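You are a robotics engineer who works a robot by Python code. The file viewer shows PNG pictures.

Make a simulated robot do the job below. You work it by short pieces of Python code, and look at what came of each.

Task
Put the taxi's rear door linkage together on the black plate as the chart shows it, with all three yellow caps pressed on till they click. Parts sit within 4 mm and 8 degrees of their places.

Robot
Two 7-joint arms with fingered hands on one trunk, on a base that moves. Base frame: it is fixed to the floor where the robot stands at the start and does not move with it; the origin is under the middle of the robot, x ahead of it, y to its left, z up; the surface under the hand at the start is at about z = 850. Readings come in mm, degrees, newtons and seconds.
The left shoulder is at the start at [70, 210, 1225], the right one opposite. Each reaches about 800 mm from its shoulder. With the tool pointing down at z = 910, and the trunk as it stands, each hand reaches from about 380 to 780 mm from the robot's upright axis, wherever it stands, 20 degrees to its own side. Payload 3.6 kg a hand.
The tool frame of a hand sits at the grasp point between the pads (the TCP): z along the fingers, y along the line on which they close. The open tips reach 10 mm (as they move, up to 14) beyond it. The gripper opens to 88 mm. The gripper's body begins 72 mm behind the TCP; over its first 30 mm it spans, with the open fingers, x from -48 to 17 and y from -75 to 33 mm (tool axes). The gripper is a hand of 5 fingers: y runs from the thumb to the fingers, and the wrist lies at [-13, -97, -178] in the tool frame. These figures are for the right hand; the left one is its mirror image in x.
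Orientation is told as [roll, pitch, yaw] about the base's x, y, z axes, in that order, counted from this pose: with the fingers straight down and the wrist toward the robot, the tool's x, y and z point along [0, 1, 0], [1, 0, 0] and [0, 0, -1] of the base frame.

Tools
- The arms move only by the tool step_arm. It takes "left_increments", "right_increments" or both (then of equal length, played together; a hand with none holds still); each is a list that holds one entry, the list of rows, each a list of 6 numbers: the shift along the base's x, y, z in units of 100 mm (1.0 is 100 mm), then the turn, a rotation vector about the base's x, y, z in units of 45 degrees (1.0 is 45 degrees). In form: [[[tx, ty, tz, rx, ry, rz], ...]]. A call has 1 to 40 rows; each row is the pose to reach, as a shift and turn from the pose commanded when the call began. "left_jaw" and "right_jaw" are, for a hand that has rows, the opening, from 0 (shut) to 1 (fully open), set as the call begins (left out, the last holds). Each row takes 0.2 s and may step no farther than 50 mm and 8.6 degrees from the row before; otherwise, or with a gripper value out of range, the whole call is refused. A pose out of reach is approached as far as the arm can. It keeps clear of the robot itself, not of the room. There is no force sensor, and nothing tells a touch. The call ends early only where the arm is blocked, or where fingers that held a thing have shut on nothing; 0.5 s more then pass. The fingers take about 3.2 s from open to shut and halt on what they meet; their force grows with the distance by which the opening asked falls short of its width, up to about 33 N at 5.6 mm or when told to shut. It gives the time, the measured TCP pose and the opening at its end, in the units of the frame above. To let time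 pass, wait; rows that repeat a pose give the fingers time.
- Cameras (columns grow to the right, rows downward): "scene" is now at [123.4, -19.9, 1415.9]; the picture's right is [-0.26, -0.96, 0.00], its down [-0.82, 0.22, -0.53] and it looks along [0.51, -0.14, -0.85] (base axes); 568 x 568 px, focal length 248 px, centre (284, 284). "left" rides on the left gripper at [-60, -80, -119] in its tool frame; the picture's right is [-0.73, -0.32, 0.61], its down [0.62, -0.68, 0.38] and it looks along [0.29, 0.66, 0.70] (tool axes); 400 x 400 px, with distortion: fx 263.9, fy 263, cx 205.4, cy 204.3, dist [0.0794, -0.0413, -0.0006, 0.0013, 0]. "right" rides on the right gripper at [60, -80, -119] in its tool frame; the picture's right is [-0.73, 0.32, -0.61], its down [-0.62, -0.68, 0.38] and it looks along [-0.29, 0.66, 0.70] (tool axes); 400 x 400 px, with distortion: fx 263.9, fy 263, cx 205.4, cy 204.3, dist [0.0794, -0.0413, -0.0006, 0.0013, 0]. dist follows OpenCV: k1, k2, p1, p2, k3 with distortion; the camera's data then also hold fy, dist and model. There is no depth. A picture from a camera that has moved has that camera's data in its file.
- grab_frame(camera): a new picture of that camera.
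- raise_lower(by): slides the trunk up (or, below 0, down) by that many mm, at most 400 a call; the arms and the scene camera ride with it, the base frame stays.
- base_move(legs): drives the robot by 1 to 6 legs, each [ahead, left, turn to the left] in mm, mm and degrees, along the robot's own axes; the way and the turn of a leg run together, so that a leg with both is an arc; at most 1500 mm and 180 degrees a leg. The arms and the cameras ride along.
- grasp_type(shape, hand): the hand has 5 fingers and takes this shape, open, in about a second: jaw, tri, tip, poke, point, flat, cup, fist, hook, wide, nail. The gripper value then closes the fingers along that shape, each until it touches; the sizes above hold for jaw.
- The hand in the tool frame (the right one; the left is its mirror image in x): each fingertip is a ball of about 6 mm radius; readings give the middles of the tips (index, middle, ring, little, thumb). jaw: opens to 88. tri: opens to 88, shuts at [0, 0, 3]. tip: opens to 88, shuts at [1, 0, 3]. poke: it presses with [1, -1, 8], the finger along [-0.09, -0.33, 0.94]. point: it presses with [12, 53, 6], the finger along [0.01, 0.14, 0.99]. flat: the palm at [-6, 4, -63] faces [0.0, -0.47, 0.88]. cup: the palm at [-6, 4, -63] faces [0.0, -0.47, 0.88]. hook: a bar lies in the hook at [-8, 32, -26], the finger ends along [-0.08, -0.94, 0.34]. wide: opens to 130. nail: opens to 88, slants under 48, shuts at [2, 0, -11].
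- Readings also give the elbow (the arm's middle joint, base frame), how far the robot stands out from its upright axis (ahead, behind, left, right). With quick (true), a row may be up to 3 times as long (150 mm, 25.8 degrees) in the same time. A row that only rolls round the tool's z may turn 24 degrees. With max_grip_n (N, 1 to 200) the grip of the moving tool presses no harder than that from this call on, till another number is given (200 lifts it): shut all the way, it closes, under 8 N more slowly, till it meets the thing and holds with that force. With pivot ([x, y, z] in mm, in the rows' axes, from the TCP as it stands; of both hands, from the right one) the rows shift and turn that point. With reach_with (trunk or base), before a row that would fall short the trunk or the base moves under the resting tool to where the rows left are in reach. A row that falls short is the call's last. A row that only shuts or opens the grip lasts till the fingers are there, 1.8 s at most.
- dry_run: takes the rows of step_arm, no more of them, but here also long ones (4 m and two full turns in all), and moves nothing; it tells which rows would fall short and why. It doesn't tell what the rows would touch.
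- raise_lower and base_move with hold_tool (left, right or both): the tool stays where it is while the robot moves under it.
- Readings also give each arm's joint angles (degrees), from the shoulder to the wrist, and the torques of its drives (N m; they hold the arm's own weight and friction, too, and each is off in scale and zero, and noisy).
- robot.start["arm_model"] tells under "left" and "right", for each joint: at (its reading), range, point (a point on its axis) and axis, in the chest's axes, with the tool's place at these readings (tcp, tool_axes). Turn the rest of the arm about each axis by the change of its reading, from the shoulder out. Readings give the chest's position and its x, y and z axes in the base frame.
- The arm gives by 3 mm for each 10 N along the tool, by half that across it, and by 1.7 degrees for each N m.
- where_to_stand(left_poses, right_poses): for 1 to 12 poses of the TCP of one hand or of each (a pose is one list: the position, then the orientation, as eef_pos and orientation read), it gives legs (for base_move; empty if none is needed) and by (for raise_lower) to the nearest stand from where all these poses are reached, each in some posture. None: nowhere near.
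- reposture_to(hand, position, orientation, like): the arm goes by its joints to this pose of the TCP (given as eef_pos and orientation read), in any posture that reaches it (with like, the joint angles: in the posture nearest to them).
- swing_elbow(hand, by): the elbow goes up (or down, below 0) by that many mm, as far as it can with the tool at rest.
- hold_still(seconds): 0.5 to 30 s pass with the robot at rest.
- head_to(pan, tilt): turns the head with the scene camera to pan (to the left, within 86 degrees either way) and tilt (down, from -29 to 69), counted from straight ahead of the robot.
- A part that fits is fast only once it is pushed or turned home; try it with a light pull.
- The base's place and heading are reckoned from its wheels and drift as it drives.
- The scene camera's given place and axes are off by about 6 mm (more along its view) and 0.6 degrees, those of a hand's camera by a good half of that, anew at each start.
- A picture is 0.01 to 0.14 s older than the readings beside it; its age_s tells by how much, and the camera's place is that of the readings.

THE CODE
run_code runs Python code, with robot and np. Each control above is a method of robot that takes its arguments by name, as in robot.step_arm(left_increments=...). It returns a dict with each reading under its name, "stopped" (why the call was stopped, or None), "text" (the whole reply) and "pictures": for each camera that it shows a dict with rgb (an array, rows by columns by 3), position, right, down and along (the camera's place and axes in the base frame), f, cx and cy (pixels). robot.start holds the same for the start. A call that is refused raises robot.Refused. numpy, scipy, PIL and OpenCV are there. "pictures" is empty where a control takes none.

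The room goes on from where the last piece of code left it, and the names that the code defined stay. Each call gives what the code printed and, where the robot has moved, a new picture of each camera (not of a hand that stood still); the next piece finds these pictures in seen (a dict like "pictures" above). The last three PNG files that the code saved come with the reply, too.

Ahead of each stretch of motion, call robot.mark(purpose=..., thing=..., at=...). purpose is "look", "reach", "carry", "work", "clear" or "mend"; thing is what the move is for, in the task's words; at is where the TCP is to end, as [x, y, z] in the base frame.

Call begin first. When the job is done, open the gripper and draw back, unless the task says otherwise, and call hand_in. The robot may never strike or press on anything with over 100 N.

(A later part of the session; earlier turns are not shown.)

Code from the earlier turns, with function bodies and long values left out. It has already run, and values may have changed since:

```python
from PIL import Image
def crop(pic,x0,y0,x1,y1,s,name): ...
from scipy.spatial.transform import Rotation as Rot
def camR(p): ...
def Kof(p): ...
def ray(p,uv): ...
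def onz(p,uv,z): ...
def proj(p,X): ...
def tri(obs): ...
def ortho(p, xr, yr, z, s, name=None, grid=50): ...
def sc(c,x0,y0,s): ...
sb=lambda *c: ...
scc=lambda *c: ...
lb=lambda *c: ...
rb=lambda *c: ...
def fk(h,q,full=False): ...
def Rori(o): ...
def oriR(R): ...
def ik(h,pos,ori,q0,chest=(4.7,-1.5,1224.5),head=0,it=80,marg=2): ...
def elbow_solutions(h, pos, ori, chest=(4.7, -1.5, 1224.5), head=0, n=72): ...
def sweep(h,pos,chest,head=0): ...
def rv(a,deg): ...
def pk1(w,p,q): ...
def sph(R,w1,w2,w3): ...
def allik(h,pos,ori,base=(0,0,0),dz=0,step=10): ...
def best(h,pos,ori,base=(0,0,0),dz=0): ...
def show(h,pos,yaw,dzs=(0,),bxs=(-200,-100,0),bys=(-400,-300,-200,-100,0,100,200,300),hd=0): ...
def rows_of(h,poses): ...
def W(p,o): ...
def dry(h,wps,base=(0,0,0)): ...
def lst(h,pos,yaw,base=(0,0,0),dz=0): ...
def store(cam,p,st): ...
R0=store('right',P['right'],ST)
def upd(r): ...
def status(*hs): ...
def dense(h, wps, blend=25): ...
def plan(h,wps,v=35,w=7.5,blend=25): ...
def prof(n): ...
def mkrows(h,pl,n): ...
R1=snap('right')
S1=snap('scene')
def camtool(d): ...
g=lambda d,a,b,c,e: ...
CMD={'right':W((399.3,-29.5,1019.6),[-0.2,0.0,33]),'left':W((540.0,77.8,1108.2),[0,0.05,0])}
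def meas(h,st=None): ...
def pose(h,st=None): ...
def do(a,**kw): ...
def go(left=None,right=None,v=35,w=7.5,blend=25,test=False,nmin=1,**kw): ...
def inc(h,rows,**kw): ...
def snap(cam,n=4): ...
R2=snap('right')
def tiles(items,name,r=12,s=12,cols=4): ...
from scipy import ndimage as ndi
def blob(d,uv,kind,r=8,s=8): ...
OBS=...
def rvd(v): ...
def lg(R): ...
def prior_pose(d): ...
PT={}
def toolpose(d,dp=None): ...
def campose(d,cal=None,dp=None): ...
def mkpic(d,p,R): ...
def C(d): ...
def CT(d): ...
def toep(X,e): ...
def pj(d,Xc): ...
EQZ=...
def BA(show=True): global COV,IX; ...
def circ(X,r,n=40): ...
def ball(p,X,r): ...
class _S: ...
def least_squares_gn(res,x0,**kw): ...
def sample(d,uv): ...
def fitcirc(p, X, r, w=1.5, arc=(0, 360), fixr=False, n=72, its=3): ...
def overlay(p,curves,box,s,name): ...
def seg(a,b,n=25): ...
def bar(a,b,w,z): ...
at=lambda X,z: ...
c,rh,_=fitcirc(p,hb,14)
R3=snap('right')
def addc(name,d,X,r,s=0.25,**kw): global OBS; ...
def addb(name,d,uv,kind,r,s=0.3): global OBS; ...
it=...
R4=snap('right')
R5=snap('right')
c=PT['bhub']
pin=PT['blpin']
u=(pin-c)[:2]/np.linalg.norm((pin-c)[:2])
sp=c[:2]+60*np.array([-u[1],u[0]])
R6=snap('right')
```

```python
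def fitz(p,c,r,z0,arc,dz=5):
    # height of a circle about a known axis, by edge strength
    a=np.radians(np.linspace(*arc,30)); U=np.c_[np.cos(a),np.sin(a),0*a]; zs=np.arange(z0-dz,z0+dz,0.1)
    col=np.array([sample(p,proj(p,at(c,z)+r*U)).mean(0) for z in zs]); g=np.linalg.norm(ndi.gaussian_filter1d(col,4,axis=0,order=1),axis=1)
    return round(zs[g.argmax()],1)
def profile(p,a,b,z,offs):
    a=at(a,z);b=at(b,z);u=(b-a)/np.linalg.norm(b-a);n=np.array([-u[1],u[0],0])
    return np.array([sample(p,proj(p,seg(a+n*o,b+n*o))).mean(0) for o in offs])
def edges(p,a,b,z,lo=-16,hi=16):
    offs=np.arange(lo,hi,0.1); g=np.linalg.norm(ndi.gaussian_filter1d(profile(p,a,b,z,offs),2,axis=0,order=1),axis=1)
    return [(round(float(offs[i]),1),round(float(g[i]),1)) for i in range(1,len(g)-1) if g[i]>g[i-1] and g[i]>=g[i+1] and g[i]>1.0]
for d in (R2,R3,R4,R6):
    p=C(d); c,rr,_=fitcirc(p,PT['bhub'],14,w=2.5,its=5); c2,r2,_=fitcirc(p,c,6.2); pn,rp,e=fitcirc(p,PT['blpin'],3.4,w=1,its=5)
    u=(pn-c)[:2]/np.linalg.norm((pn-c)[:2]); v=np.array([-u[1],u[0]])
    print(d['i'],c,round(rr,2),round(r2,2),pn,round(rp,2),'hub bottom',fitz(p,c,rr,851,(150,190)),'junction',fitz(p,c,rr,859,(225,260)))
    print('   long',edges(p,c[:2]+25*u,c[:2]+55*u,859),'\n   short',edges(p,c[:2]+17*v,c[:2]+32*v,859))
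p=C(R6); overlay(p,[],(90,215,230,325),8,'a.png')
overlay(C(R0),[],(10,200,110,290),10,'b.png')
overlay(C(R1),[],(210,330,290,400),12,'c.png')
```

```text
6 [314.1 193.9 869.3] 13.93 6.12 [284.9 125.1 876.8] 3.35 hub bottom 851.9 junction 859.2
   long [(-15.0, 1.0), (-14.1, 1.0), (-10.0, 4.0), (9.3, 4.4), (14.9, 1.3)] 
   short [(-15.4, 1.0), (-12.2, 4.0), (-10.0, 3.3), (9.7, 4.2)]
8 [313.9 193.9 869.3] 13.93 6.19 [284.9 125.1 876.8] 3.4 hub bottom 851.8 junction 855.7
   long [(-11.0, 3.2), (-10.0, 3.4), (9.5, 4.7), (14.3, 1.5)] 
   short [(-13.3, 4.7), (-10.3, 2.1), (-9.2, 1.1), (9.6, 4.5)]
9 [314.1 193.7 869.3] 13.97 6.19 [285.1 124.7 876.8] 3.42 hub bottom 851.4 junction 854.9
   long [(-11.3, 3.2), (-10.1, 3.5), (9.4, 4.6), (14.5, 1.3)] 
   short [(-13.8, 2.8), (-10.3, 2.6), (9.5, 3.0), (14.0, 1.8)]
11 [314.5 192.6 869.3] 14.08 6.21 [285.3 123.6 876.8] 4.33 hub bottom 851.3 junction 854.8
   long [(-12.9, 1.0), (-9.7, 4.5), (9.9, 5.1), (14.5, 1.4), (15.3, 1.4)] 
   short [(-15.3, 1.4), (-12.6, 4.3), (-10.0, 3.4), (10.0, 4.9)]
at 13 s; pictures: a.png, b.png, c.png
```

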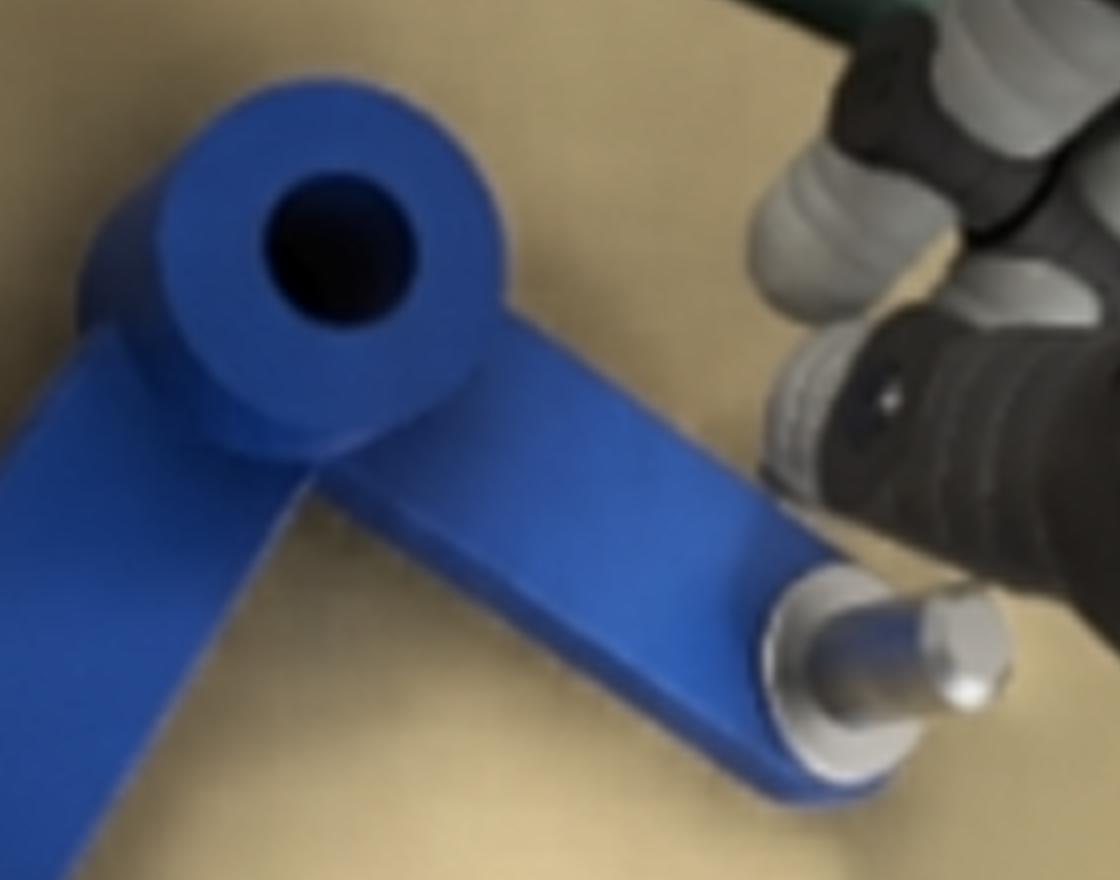

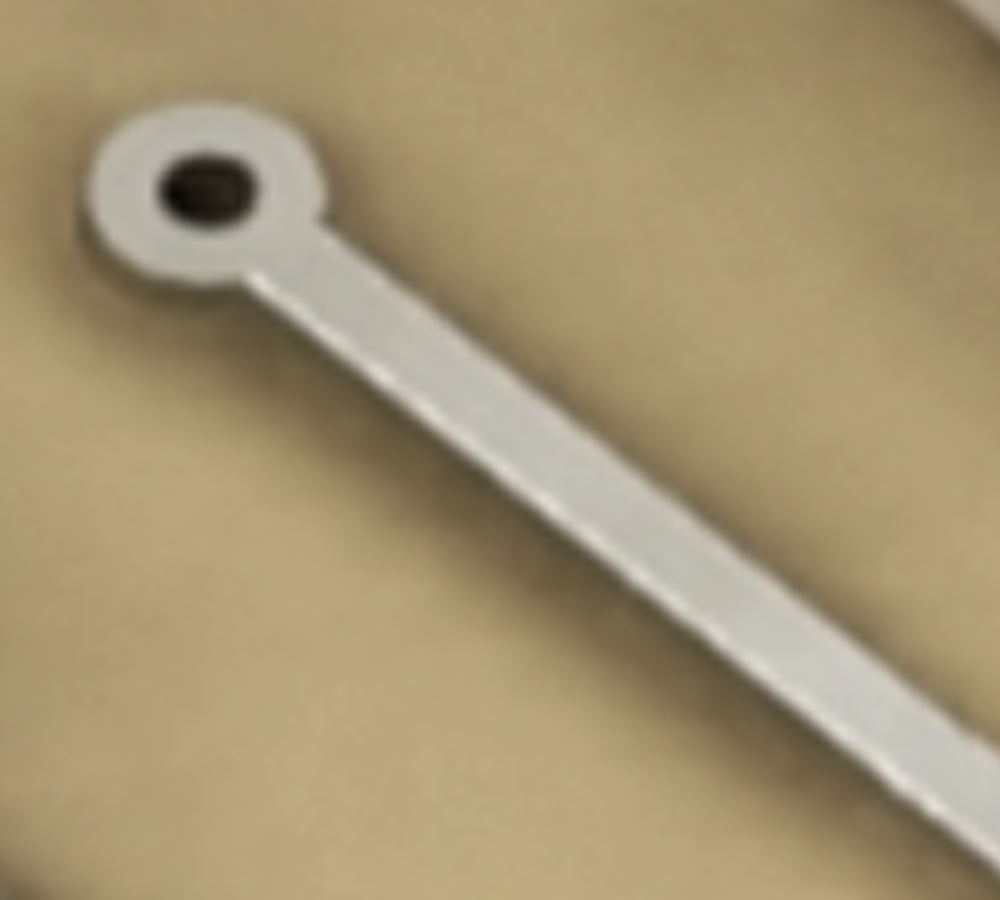

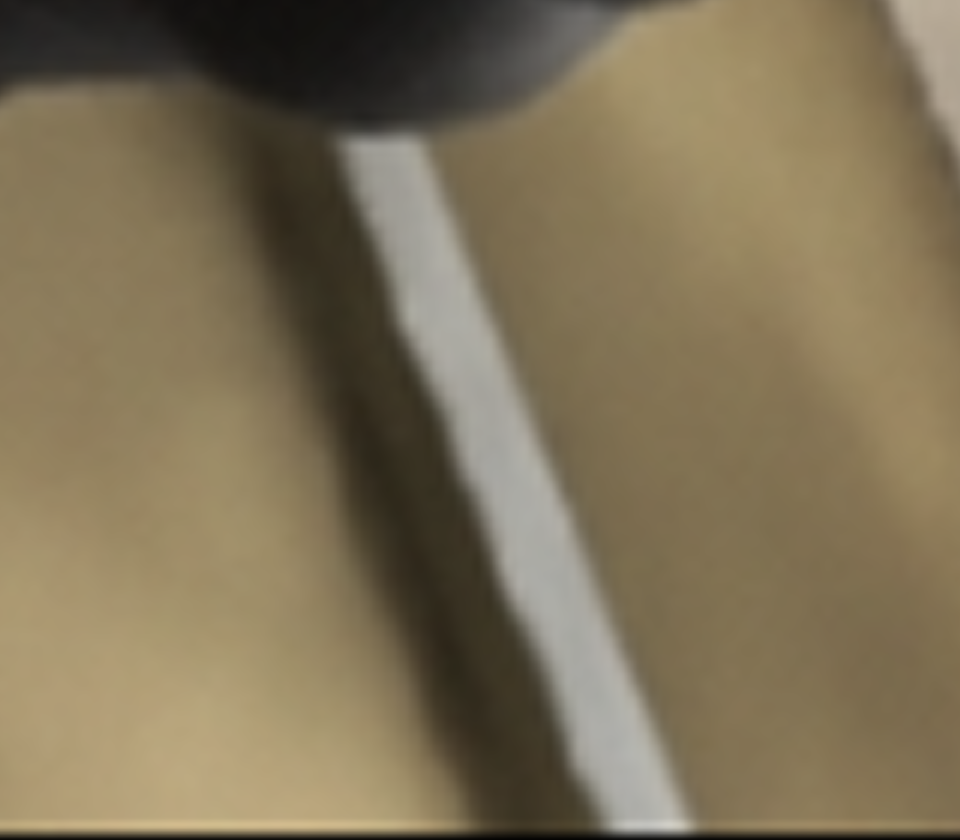

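```python
CMD['right']=W((342.4,181.5,902.6),[-0.1,0.15,67.3])
for d in(R4,): addc('bhub',d,PT['bhub'],6.2); addc('blpin',d,PT['blpin'],3.4,w=.8)
addb('cap1',R6,(331,358),'yellow',20,0.6)
robot.mark(purpose='mend',thing='blue crank',at=[314.5,192.5,865])
r=go(right=[W((314.5,192.3,888),67.3),W((314.5,192.3,866),67.3)],v=10,blend=10,right_jaw=0.47)
R7=snap('right')
c=np.array([314.5,192.6,869.3])
overlay(C(R7),[np.r_[circ(c,14),circ(c,6.2)]],(90,160,290,360),5,'a.png')
```

```text
bhub 9 [314.2 193.8 869.3] 6.2 0.06
blpin 9 [285.1 124.7 876.8] 3.41 0.04
rows 7
right cmd [314.5 192.3 866. ] [ 0.   0.  67.3] meas-cmd [-0.4  2.6  0.7] [-0.4  0.1  0.1]
right [314.1, 194.9, 866.7] [-0.1, 0.4, 67.4] w 41.2 q [70.7, -1.1, -107.6, 103.4, -143.3, 53.9, -125.1] 
   tq [8.12, -0.19, 4.67, 1.25, 0.08, 0.03, -0.11] tips [[6.6, 27.3, 2.4], [-7.7, 28.0, 2.5], [-21.0, -6.5, -46.5], [-30.1, -6.3, -51.8], [0.1, -26.3, 2.0]]
t 14.4 chest [3.2, 1.2, 1222.5] base [0.3, -1.1, 0.1]
pic 13 right 14.4
at 14 s; pictures: scene, right, a.png
```

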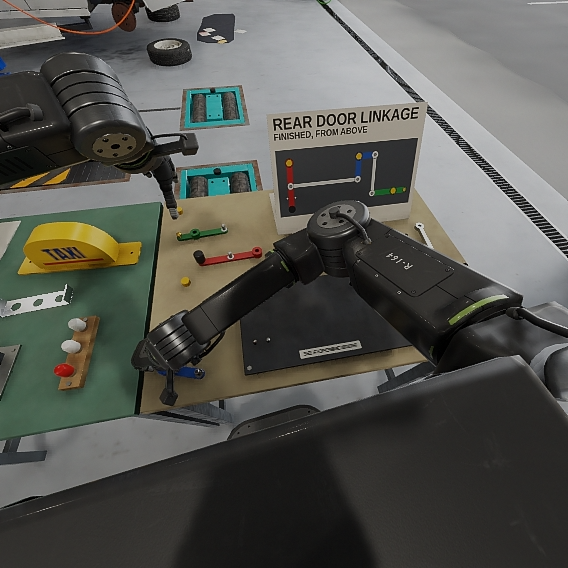

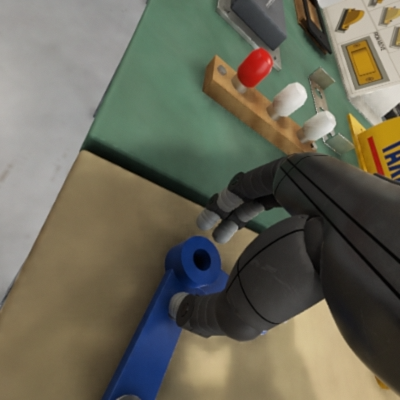

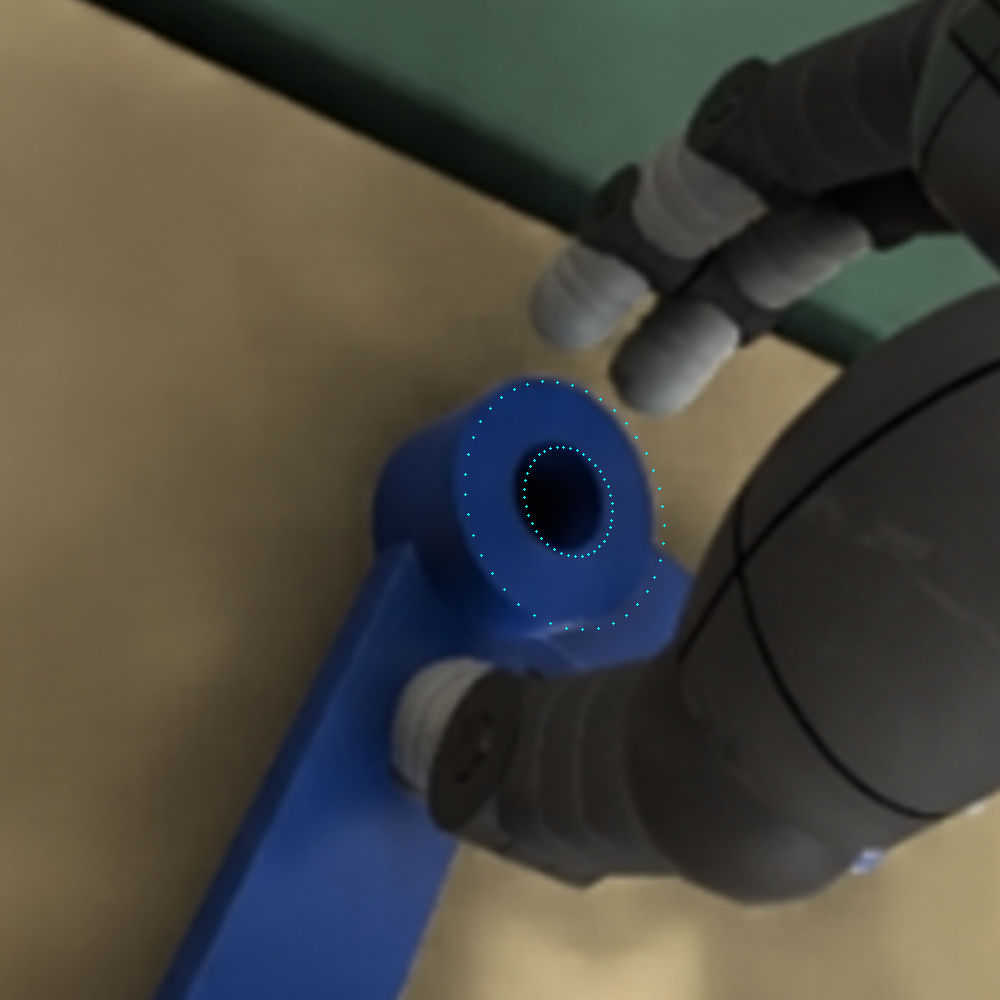

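```python
R7['contact']=True
r=inc('right',[[0,0,1.0]],right_jaw=0.0,max_grip_n=20)
R8=snap('right')
overlay(C(R8),[np.r_[circ(c,14),circ(c,6.2)]],(90,160,290,360),5,'a.png')
```

```text
right cmd [314.5 192.3 867. ] [ 0.   0.  67.3] meas-cmd [-0.3  2.1 -0.2] [-0.4  0.2  0.1]
right [314.2, 194.4, 866.8] [0.0, 0.4, 67.4] w 30.4 q [70.7, -1.1, -107.5, 103.4, -143.0, 54.0, -125.3] 
   tq [8.88, -0.74, 4.85, 1.04, -0.13, -0.09, -0.11] tips [[8.0, 17.7, 3.1], [-7.3, 17.2, 2.2], [-21.0, -6.5, -46.5], [-30.1, -6.3, -51.8], [-0.2, -26.3, 1.7]]
t 15.2 chest [2.9, 1.0, 1222.3] base [0.3, -1.1, 0.1]
pic 14 right 15.2
at 15 s; pictures: scene, right, a.png
```

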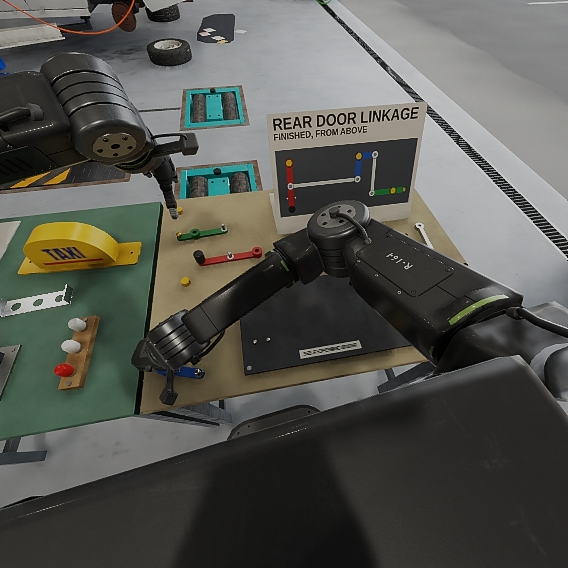

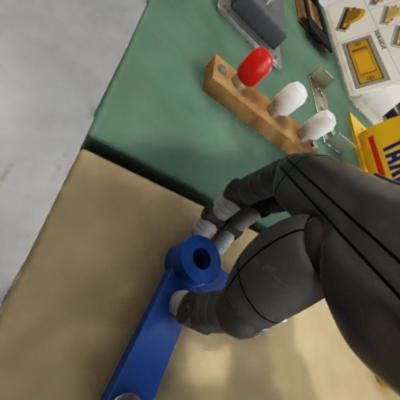

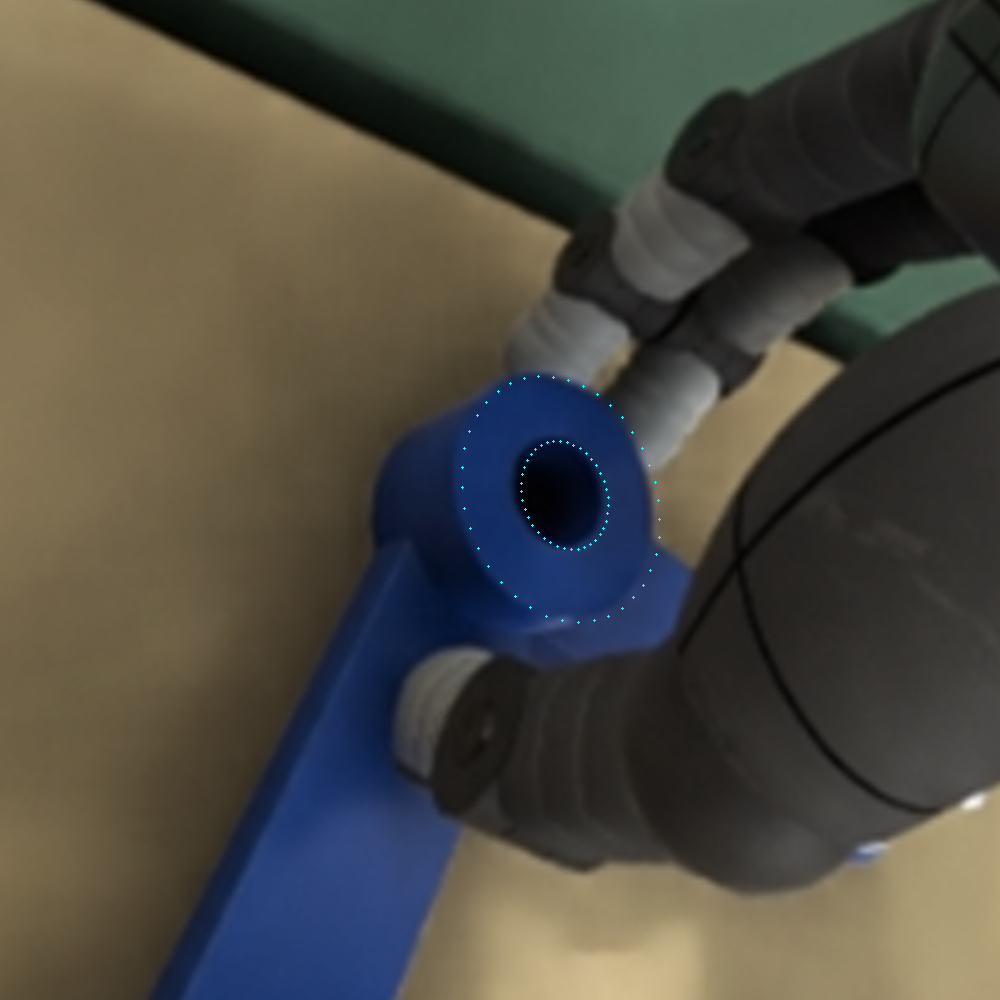

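```python
R8['contact']=True
r=inc('right',[[0,0,1.3]]*3,right_jaw=0.0)
R9=snap('right')
overlay(C(R9),[np.r_[circ(c,14),circ(c,6.2)]],(90,160,290,360),5,'a.png')
```

```text
right cmd [314.5 192.3 868.3] [ 0.   0.  67.3] meas-cmd [-0.3  2.2 -1.6] [-0.3  0.   0.1]
right [314.2, 194.5, 866.7] [-0.1, 0.3, 67.4] w 18.7 q [70.7, -0.9, -107.5, 103.6, -143.5, 54.1, -125.0] 
   tq [9.21, -1.42, 5.45, 2.34, 0.14, -0.19, -0.06] tips [[7.2, 13.4, 3.0], [-6.5, 13.0, 3.1], [-21.5, -6.0, -53.2], [-30.0, -5.6, -57.3], [0.3, -19.1, 2.1]]
t 16.5 chest [3.7, 1.6, 1222.3] base [0.3, -1.1, 0.1]
pic 15 right 16.5
at 16 s; pictures: scene, right, a.png
```

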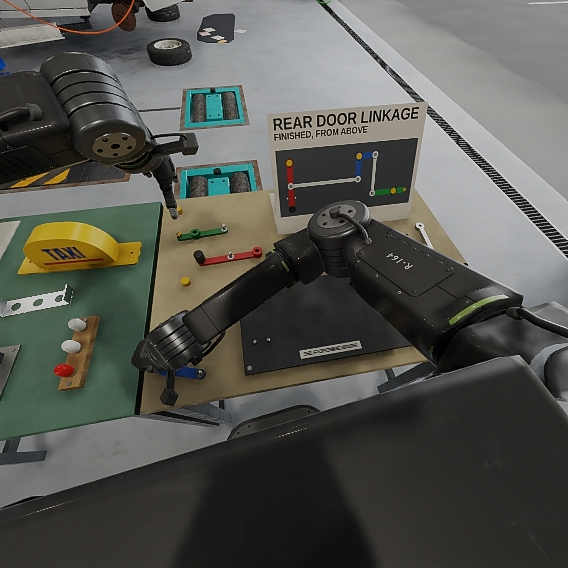

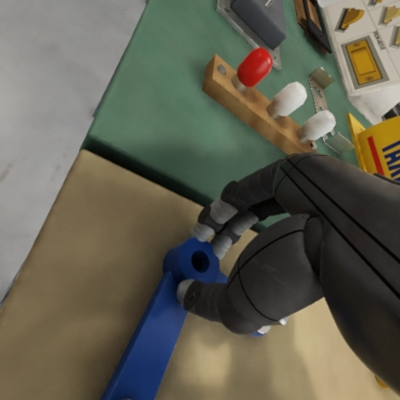

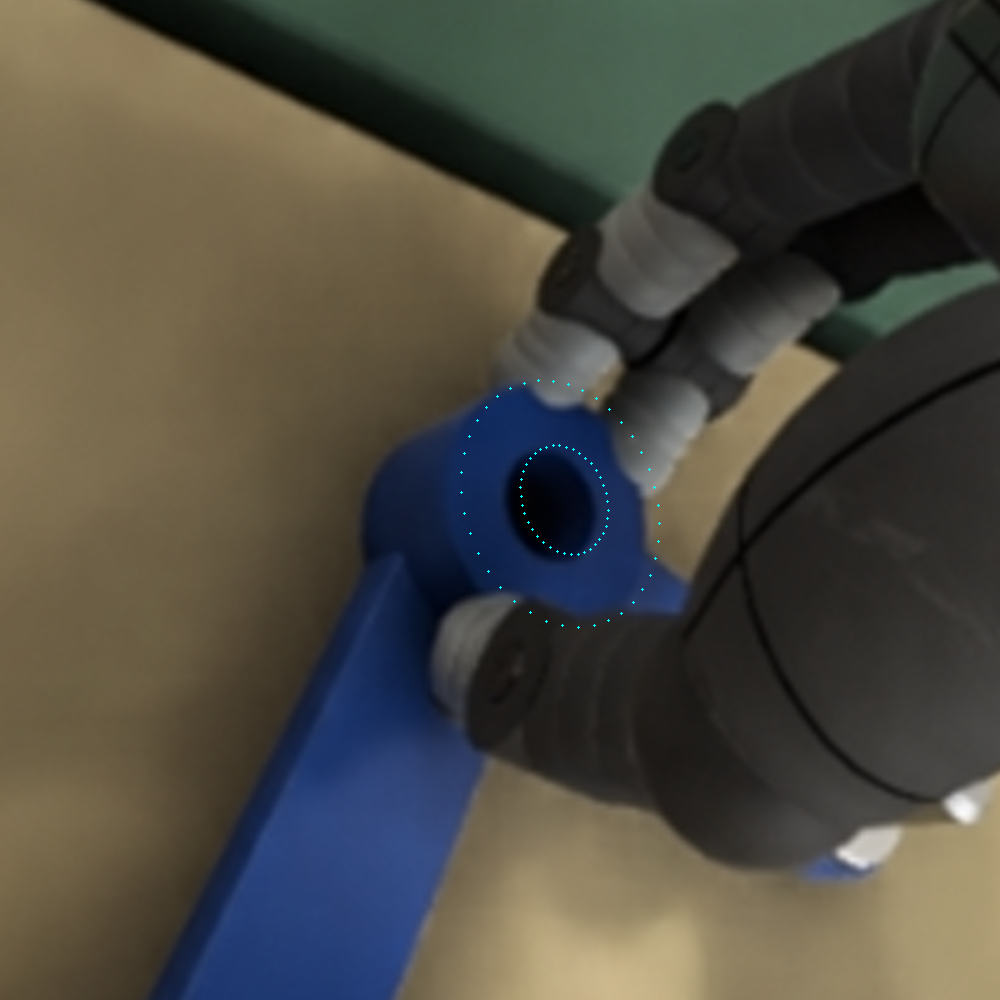

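```python
R9['contact']=True
robot.mark(purpose='carry',thing='blue crank',at=[410,-278,872])
r=inc('right',[[0,0,3],[0,0,7],[0,0,12]],max_grip_n=12)
R10=snap('right')
Image.fromarray(np.hstack([overlay(C(d),[],(80,180,300,400),3,None) for d in(R9,R10)])).save('a.png')
```

```text
right cmd [314.5 192.3 880.3] [ 0.   0.  67.3] meas-cmd [-0.3  0.9 -0.8] [-0.1 -0.1  0. ]
right [314.2, 193.2, 879.5] [-0.1, 0.1, 67.3] w 20.2 q [71.9, -0.8, -106.6, 104.9, -142.3, 55.0, -124.8] 
   tq [10.32, -1.66, 7.17, 2.47, -0.17, -0.33, -0.07] tips [[7.2, 13.4, 3.0], [-7.9, 12.5, 2.8], [-20.8, -4.2, -55.0], [-31.0, -5.4, -59.0], [0.5, -19.9, 2.2]]
t 17.7 chest [2.9, 2.1, 1223.0] base [0.3, -1.1, 0.1]
pic 16 right 17.7
at 18 s; pictures: scene, right, a.png
```

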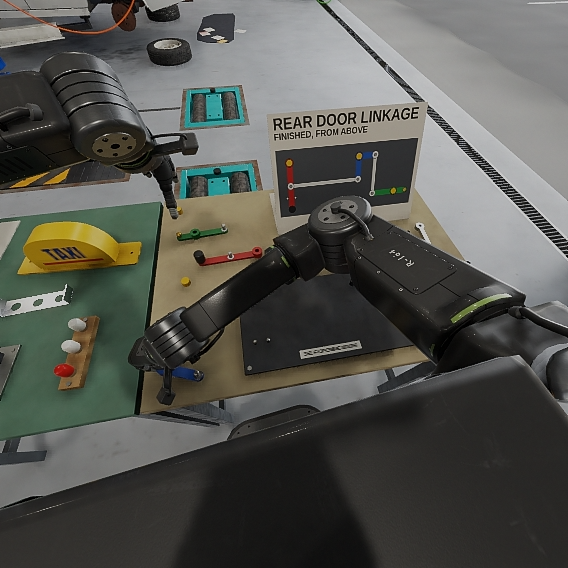

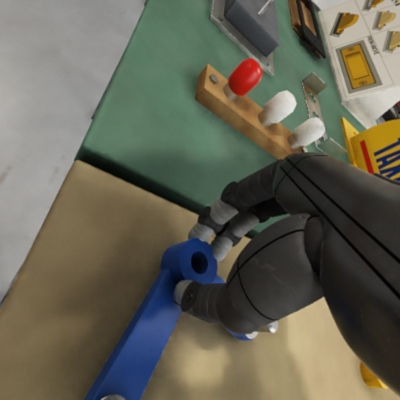

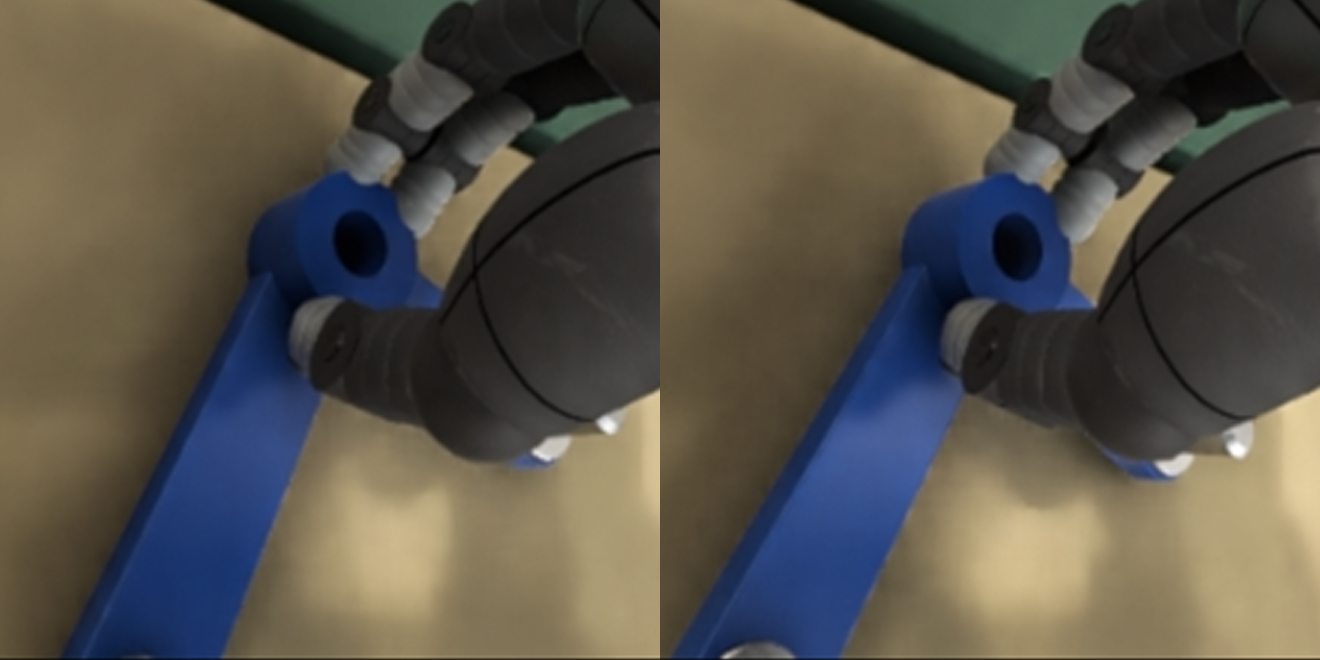

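```python
def arcm(c,r,a0=0,a1=360,n=40):
    a=np.radians(np.linspace(a0,a1,n,endpoint=False)); return np.array(c,float)+r*np.c_[np.cos(a),np.sin(a),0*a], np.c_[-np.sin(a),np.cos(a),0*a]
def linem(a,b,n=20):
    a=np.array(a,float);b=np.array(b,float); return seg(a,b,n),np.tile((b-a)/np.linalg.norm(b-a),(n,1))
def fit6(p,curves,t,R,pts=(),win=(4,3,2,1.5,1.5),prior=None):
    X=np.vstack([c[0] for c in curves]);Tn=np.vstack([c[1] for c in curves]); t=np.array(t,float); t0,R0_=t.copy(),R.copy()
    for w in win:
        uv=proj(p,X@R.T+t); tv=proj(p,(X+0.1*Tn)@R.T+t)-uv; tv/=np.linalg.norm(tv,axis=1)[:,None]; nv=np.c_[-tv[:,1],tv[:,0]]
        s=np.arange(-w,w+.01,0.1); col=sample(p,uv[:,None]+nv[:,None]*s[None,:,None]); g=np.linalg.norm(ndi.gaussian_filter1d(col,4,axis=1,order=1,mode='nearest'),axis=2)
        k=g.argmax(1); wt=np.minimum(1,g.max(1)/np.median(g.max(1)))*((k>0)&(k<len(s)-1))*(uv.min(1)>2)*(uv.max(1)<p['rgb'].shape[0]-3); tg=uv+nv*s[k][:,None]
        def res(x):
            RR=rvd(x[3:])@R; tt=t+x[:3]; r=[((proj(p,X@RR.T+tt)-tg)*nv).sum(1)*wt]
            for Xp,u in pts: r.append((proj(p,RR@np.array(Xp)+tt)[0]-u)*3)
            if prior is not None: r.append(np.r_[tt-t0,lg(RR@R0_.T)]/prior)
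            return np.concatenate(r)
        x=np.zeros(6)
        for _ in range(5):
            r=res(x); J=np.array([(res(x+1e-3*e)-r)/1e-3 for e in np.eye(6)]).T; ww=np.ones(len(r)); ww[:len(X)]=1/np.sqrt(1+(r[:len(X)]/(w/4))**2)
            x-=np.linalg.lstsq(J*ww[:,None],r*ww,rcond=None)[0]
        R=rvd(x[3:])@R; t=t+x[:3]
    print('fit t',t,'rpy',Rot.from_matrix(R).as_euler('xyz',degrees=True),'res',round(float(np.median(np.abs(r[:len(X)]))),2))
    return t,R,X@R.T+t
MB=[arcm((0,0,18),6.2),arcm((0,0,18),14,-140,-20),arcm((0,0,18),14,70,130,15),arcm((0,0,0),14,-125,-60,15),linem((14,-10,7.7),(62,-10,7.7)),linem((28,10,7.7),(60,10,7.7)),linem((14,-10,1.4),(62,-10,1.4))]
t9,Rr9,X9=fit6(C(R9),MB,(313.5,191,851.3),rvd([0,0,-112.7]))
t10,Rr10,X10=fit6(C(R10),MB,t9+[0,0,11],Rr9@rvd([-7,3,-3]))
Image.fromarray(np.hstack([overlay(C(d),[X,arcm((0,60,25.5),3.4)[0]@RR.T+t,arcm((0,60,9.5),9)[0]@RR.T+t,arcm((75,0,9.5),9)[0]@RR.T+t],(80,180,300,400),3.2,None) for d,X,t,RR in((R9,X9,t9,Rr9),(R10,X10,t10,Rr10))])).save('a.png')
p=C(R6); c=np.array([314.5,192.6,869.3]); spn=fitcirc(p,onz(p,(90+967/8,215+648/8),876.8),3.4,w=1); print(spn,np.linalg.norm((spn[0]-c)[:2]))
for z in(859,860,861,862): print(fitcirc(p,at(spn[0],z),9,w=1.2))
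```

```text
fit t [312.7 191.9 850.9] rpy [  -0.7    0.7 -112.4] res 0.11
fit t [310.9 192.1 862.6] rpy [  -6.5    2.1 -115.8] res 0.1
(array([370.4, 168.7, 876.8]), np.float64(4.2991852463498), 0.175690226841805) 60.74694274052977
(array([371.3, 169.5, 859. ]), np.float64(9.089990309304472), 0.1215008523201979)
(array([370.6, 169.3, 860. ]), np.float64(9.036243202675085), 0.12203323755400403)
(array([369.9, 169.1, 861. ]), np.float64(8.9821902734731), 0.12185812869995852)
(array([369.2, 168.9, 862. ]), np.float64(8.920475120921905), 0.12190305350282402)
at 18 s; pictures: a.png
```

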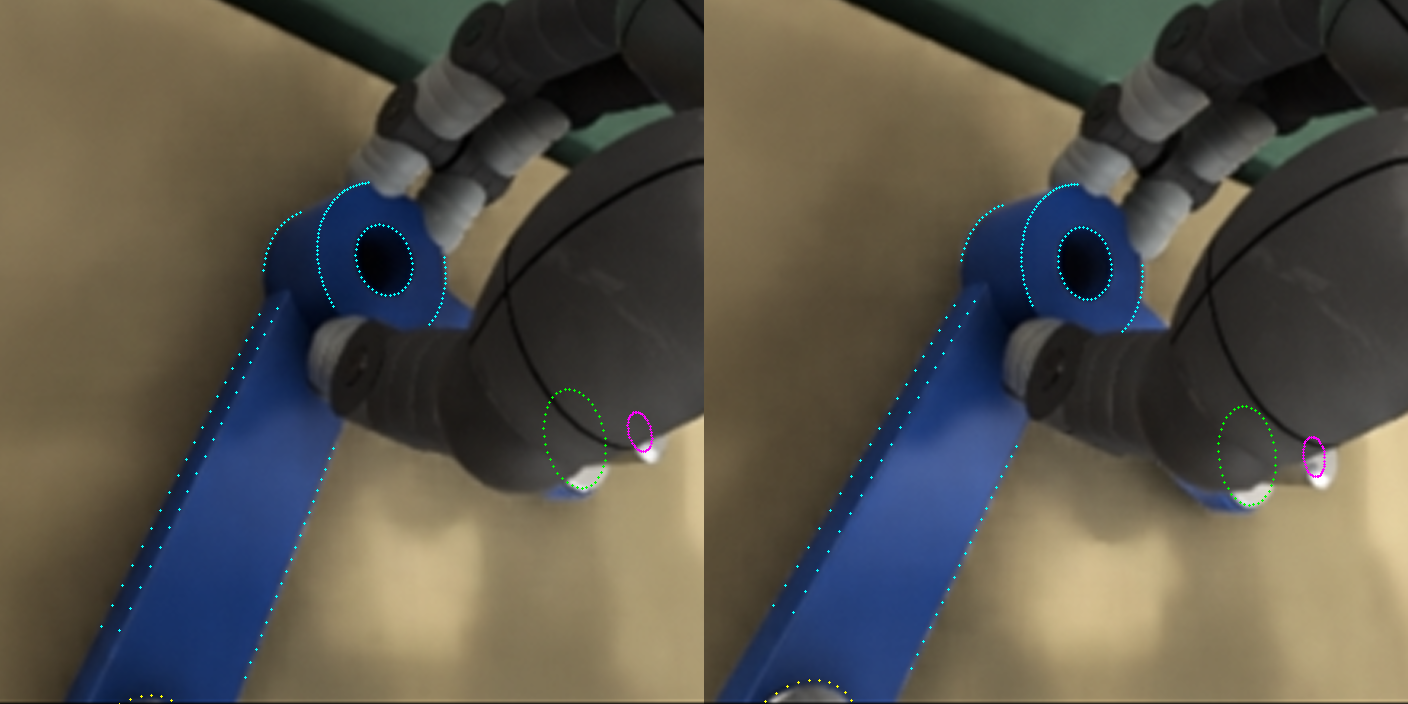

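```python
def inhand(d,t,R):
    p,Rt=toolpose(d); return Rt.T@(t-p),Rt.T@R
def tool_for(g,t,R):
    Rt=R@g[1].T; return np.array(t,float)-Rt@g[0],Rt
def part_at(d,g):
    p,Rt=toolpose(d); return p+Rt@g[0],Rt@g[1]
gB=inhand(R10,t10,Rr10); print(gB[0],inhand(R9,t9,Rr9)[0])
w=tool_for(gB,(345,60,908),rvd([0,0,-135])); print(w[0],oriR(w[1]))
r=go(right=[W((316,185,922),66),w])
R11=snap('right')
t,RR,X=fit6(C(R11),MB,*part_at(R11,gB)); g2=inhand(R11,t,RR); print(g2[0]-gB[0],lg(g2[1]@gB[1].T))
overlay(C(R11),[X],(0,0,400,400),3,'a.png')
```

```text
[ 2.6 -1.8 16.3] [ 0.7 -1.5 16. ]
[347.2  61.3 924.4] [-6.4  2.5 47.9]
rows 7
right cmd [347.2  61.3 924.4] [-6.4  2.5 47.9] meas-cmd [-22.8  90.5  -1.7] [ 4.1  3.  12.9]
!!! stopped in row 4 (right hand): the held thing left the tool; the commanded pose is now the measured one time_s: 19.1
left_eef_pos: [539.4, 79.6, 1107.7]
left_orientation: [-0.1, 0.1, 0.0]
left_gripper_width: 87.7
left_shape: jaw
left_fingertips: [[-5.3, 48.9, 2.0], [8.7, 49.8, 2.6], [22.5, 49.8, 0.5], [36.1, 48.2, -16.0], [-0.5, -50.0, 0.9]]
left_joint angles: [102.2, 35.1, -92.8, 109.3, 64.9, -81.1, 76.7]
left_joint torques: [8.73, -1.21, 9.03, -0.73, -0.55, 0.14, -0.02]
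left_elbow: [333.4, 361.6, 1279.0]
right_eef_pos: [324.4, 151.8, 922.7]
right_orientation: [-1.6, 0.9, 60.9]
right_gripper_width: 0.0
right_shape: tri
right_fingertips: [[7.7, 3.2, 4.3], [-7.2, 2.0, 3.3], [-20.8, -6.3, -46.0], [-30.2, -7.5, -50.8], [0.0, -6.2, 2.1]]
right_joint angles: [77.0, 5.3, -103.4, 115.6, -140.6, 63.7, -118.9]
right_joint torques: [10.16, -0.7, 6.19, 1.72, -0.15, -0.14, -0.08]
right_elbow: [368.0, -211.6, 1150.1]
right joints allow a turn about the tool's z of: [60.0, -30.0]
trunk travel left (down, up): [-760.0, 180.0]
robot x, y, heading: [0.3, -1.1, 0.1]
stands out: [604.0, 267.0, 425.0, 278.0]
chest position: [2.8, 2.0, 1223.0]
chest axes: [[1.0, 0.0, -0.003], [0.0, 1.0, -0.0009], [0.003, 0.0009, 1.0]]
head pan, tilt: [-15.2, 57.9]
stopped in row 4 (right hand): the held thing left the tool; the commanded pose is now the measured one
right [324.4, 151.8, 922.7] [-1.6, 0.9, 60.9] w 0.0 q [77.0, 5.3, -103.4, 115.6, -140.6, 63.7, -118.9] 
   tq [10.16, -0.7, 6.19, 1.72, -0.15, -0.14, -0.08] tips [[7.7, 3.2, 4.3], [-7.2, 2.0, 3.3], [-20.8, -6.3, -46.0], [-30.2, -7.5, -50.8], [0.0, -6.2, 2.1]]
t 19.1 chest [2.8, 2.0, 1223.0] base [0.3, -1.1, 0.1]
pic 17 right 19.1
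fit t [323.4 120.8 910.9] rpy [  -9.2   -3.7 -126.6] res 0.27
[ 4.8 -3.4 -5.1] [ 4.2  6.1 -0.1]
at 19 s; pictures: scene, right, a.png
```

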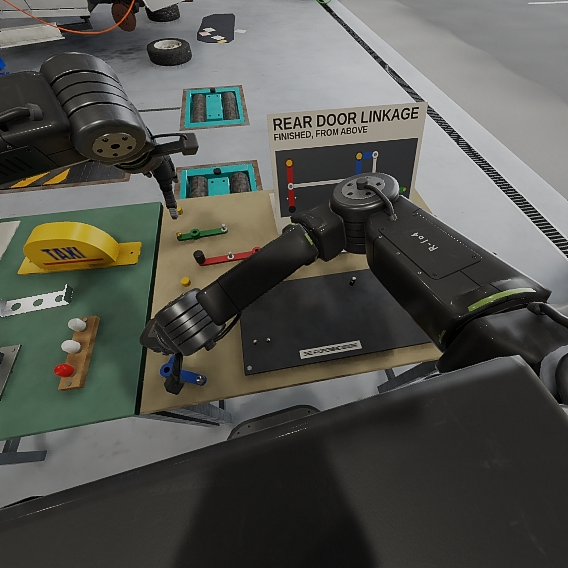

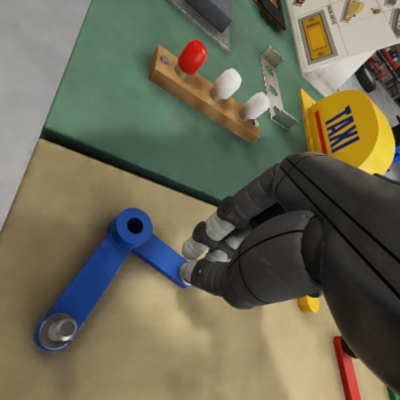

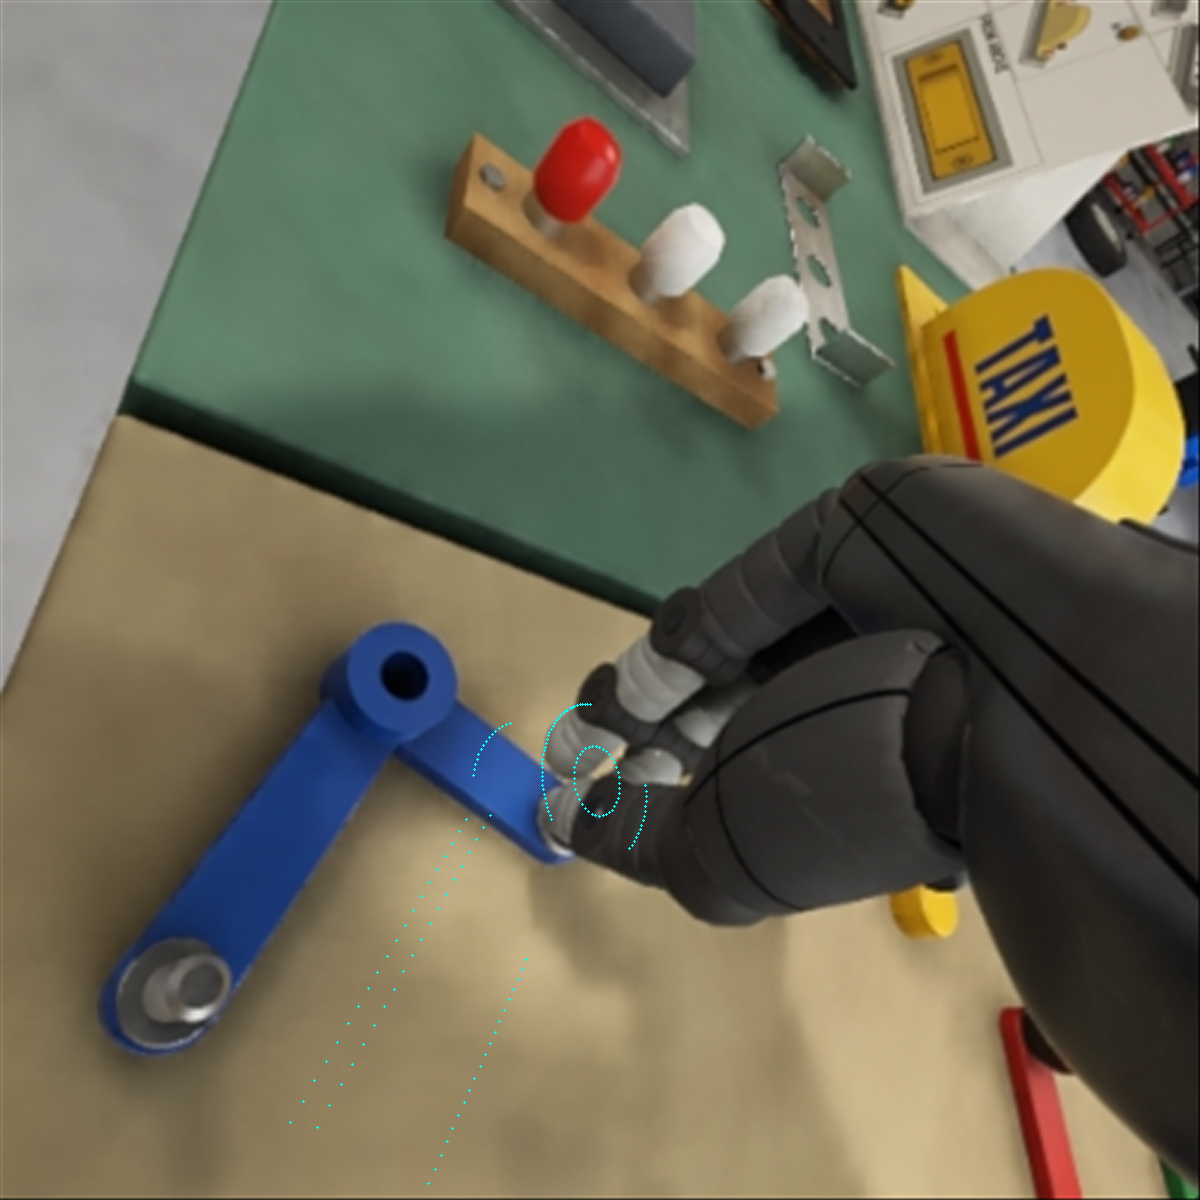

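```python
def resync(h,d):
    d['contact']=True; d.pop('prior',None); p,R,_,_=prior_pose(d); CMD[h]=(p.copy(),R.copy()); print('resync',p,oriR(R))
resync('right',R11)
MB2=[arcm((0,0,18),6.2),arcm((0,0,18),14),arcm((0,0,0),14,-125,-60,15),linem((14,-10,7.7),(62,-10,7.7)),linem((14,10,7.7),(60,10,7.7)),linem((10,14,7.7),(10,45,7.7)),linem((-10,14,7.7),(-10,40,7.7)),arcm((75,0,25.5),3.4),arcm((75,0,9.7),9,-150,30)]
p=C(R11); c0=onz(p,rb(403,676),869.3); p0=onz(p,rb(200,988),876.8); hd=np.degrees(np.arctan2(*(p0-c0)[1::-1])); print(c0,p0,hd)
tB,RBl,X=fit6(p,MB2,at(c0,851.3),rvd([0,0,hd]),win=(2,1.5,1.2))
overlay(p,[X],(20,190,220,370),5,'a.png')
lst('right',tB+[0,0,10],hd+225)
lst('right',(410,-278,870),39.5)
go(right=[W(at(tB,915),hd+225),W(at(tB,861),hd+225),W(at(tB,920),hd+225),W((410,-278,920),39.5),W((410,-278,870),39.5)],test=True)
Image.fromarray(np.hstack([overlay(C(d),[],(170,180,270,310),5,None) for d in(R8,R9,R10)])).save('b.png')
overlay(C(S1),[],(220,220,290,305),12,'c.png')
```

```text
resync [324.5 151.7 921.3] [-1.5  0.9 60.9]
[306.3 186.7 869.3] [270.8 120.9 876.8] -118.39594434155393
fit t [306.5 186.1 852. ] rpy [  -0.4   -1.2 -119.1] res 0.14
right [306.5 186.1 862. ] 106.60405565844607 (0, 0, 0) 0
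     5 45 [ 100  -17 -136   93  137   -5  -40]
     5 45 [ 100  -17 -136   93  -43    5  140]
     12 60 [  92  -10 -127   93   98  -15  -11]
     2 60 [  92  -10 -127   93  -82   15  169]
     18 75 [  83   -4 -118   93   87  -27   -9]
     1 75 [  83   -4 -118   93  -93   27  171]
     22 90 [  73    0 -108   93   79  -38  -12]
     4 90 [  73    0 -108   93 -101   38  168]
     24 105 [ 63   2 -97  93  72 -48 -16]
     8 105 [  63    2  -97   93 -108   48  164]
     22 120 [ 52   2 -86  93  65 -59 -21]
     13 120 [  52    2  -86   93 -115   59  159]
     12 135 [ 42   1 -75  93  58 -69 -27]
     12 135 [  42    1  -75   93 -122   69  153]
     3 150 [ 32  -3 -65  93  50 -78 -34]
     3 150 [  32   -3  -65   93 -130   78  146]
right (410, -278, 870) 39.5 (0, 0, 0) 0
     3 -45 [ 104  -11  144  119  -56  -73 -159]
     3 -45 [104 -11 144 119 124  73  21]
     3 15 [-58 144  -6 119 -61 -26 166]
     3 15 [-58 144  -6 119 119  26 -14]
     9 30 [-57 131   1 119 -48 -15 144]
     9 30 [-57 131   1 119 132  15 -36]
     6 45 [-59 119  12 119   5  -9  83]
     24 75 [ 60  80 -94 119  62 -27   9]
     0 75 [  60   80  -94  119 -118   27 -171]
     24 90 [  7  74 -33 119  64 -39  -2]
     24 105 [ -7  62 -13 119  63 -51 -10]
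     2 105 [  -7   62  -13  119 -117   51  170]
     18 120 [-10  50  -2 119  60 -63 -18]
     9 120 [ -10   50   -2  119 -120   63  162]
     7 135 [ -9  37   6 119  56 -74 -25]
     7 135 [  -9   37    6  119 -124   74  155]
NOT MOVED 25 every row is in reach
right fingertips at the last pose, as now bent (base frame): [[407.0, -269.0, 866.0], [416.0, -282.0, 867.0], [418.0, -298.0, 916.0], [423.0, -305.0, 921.0], [405.0, -281.0, 868.0]]
at 19 s; pictures: scene, a.png, b.png, c.png
```

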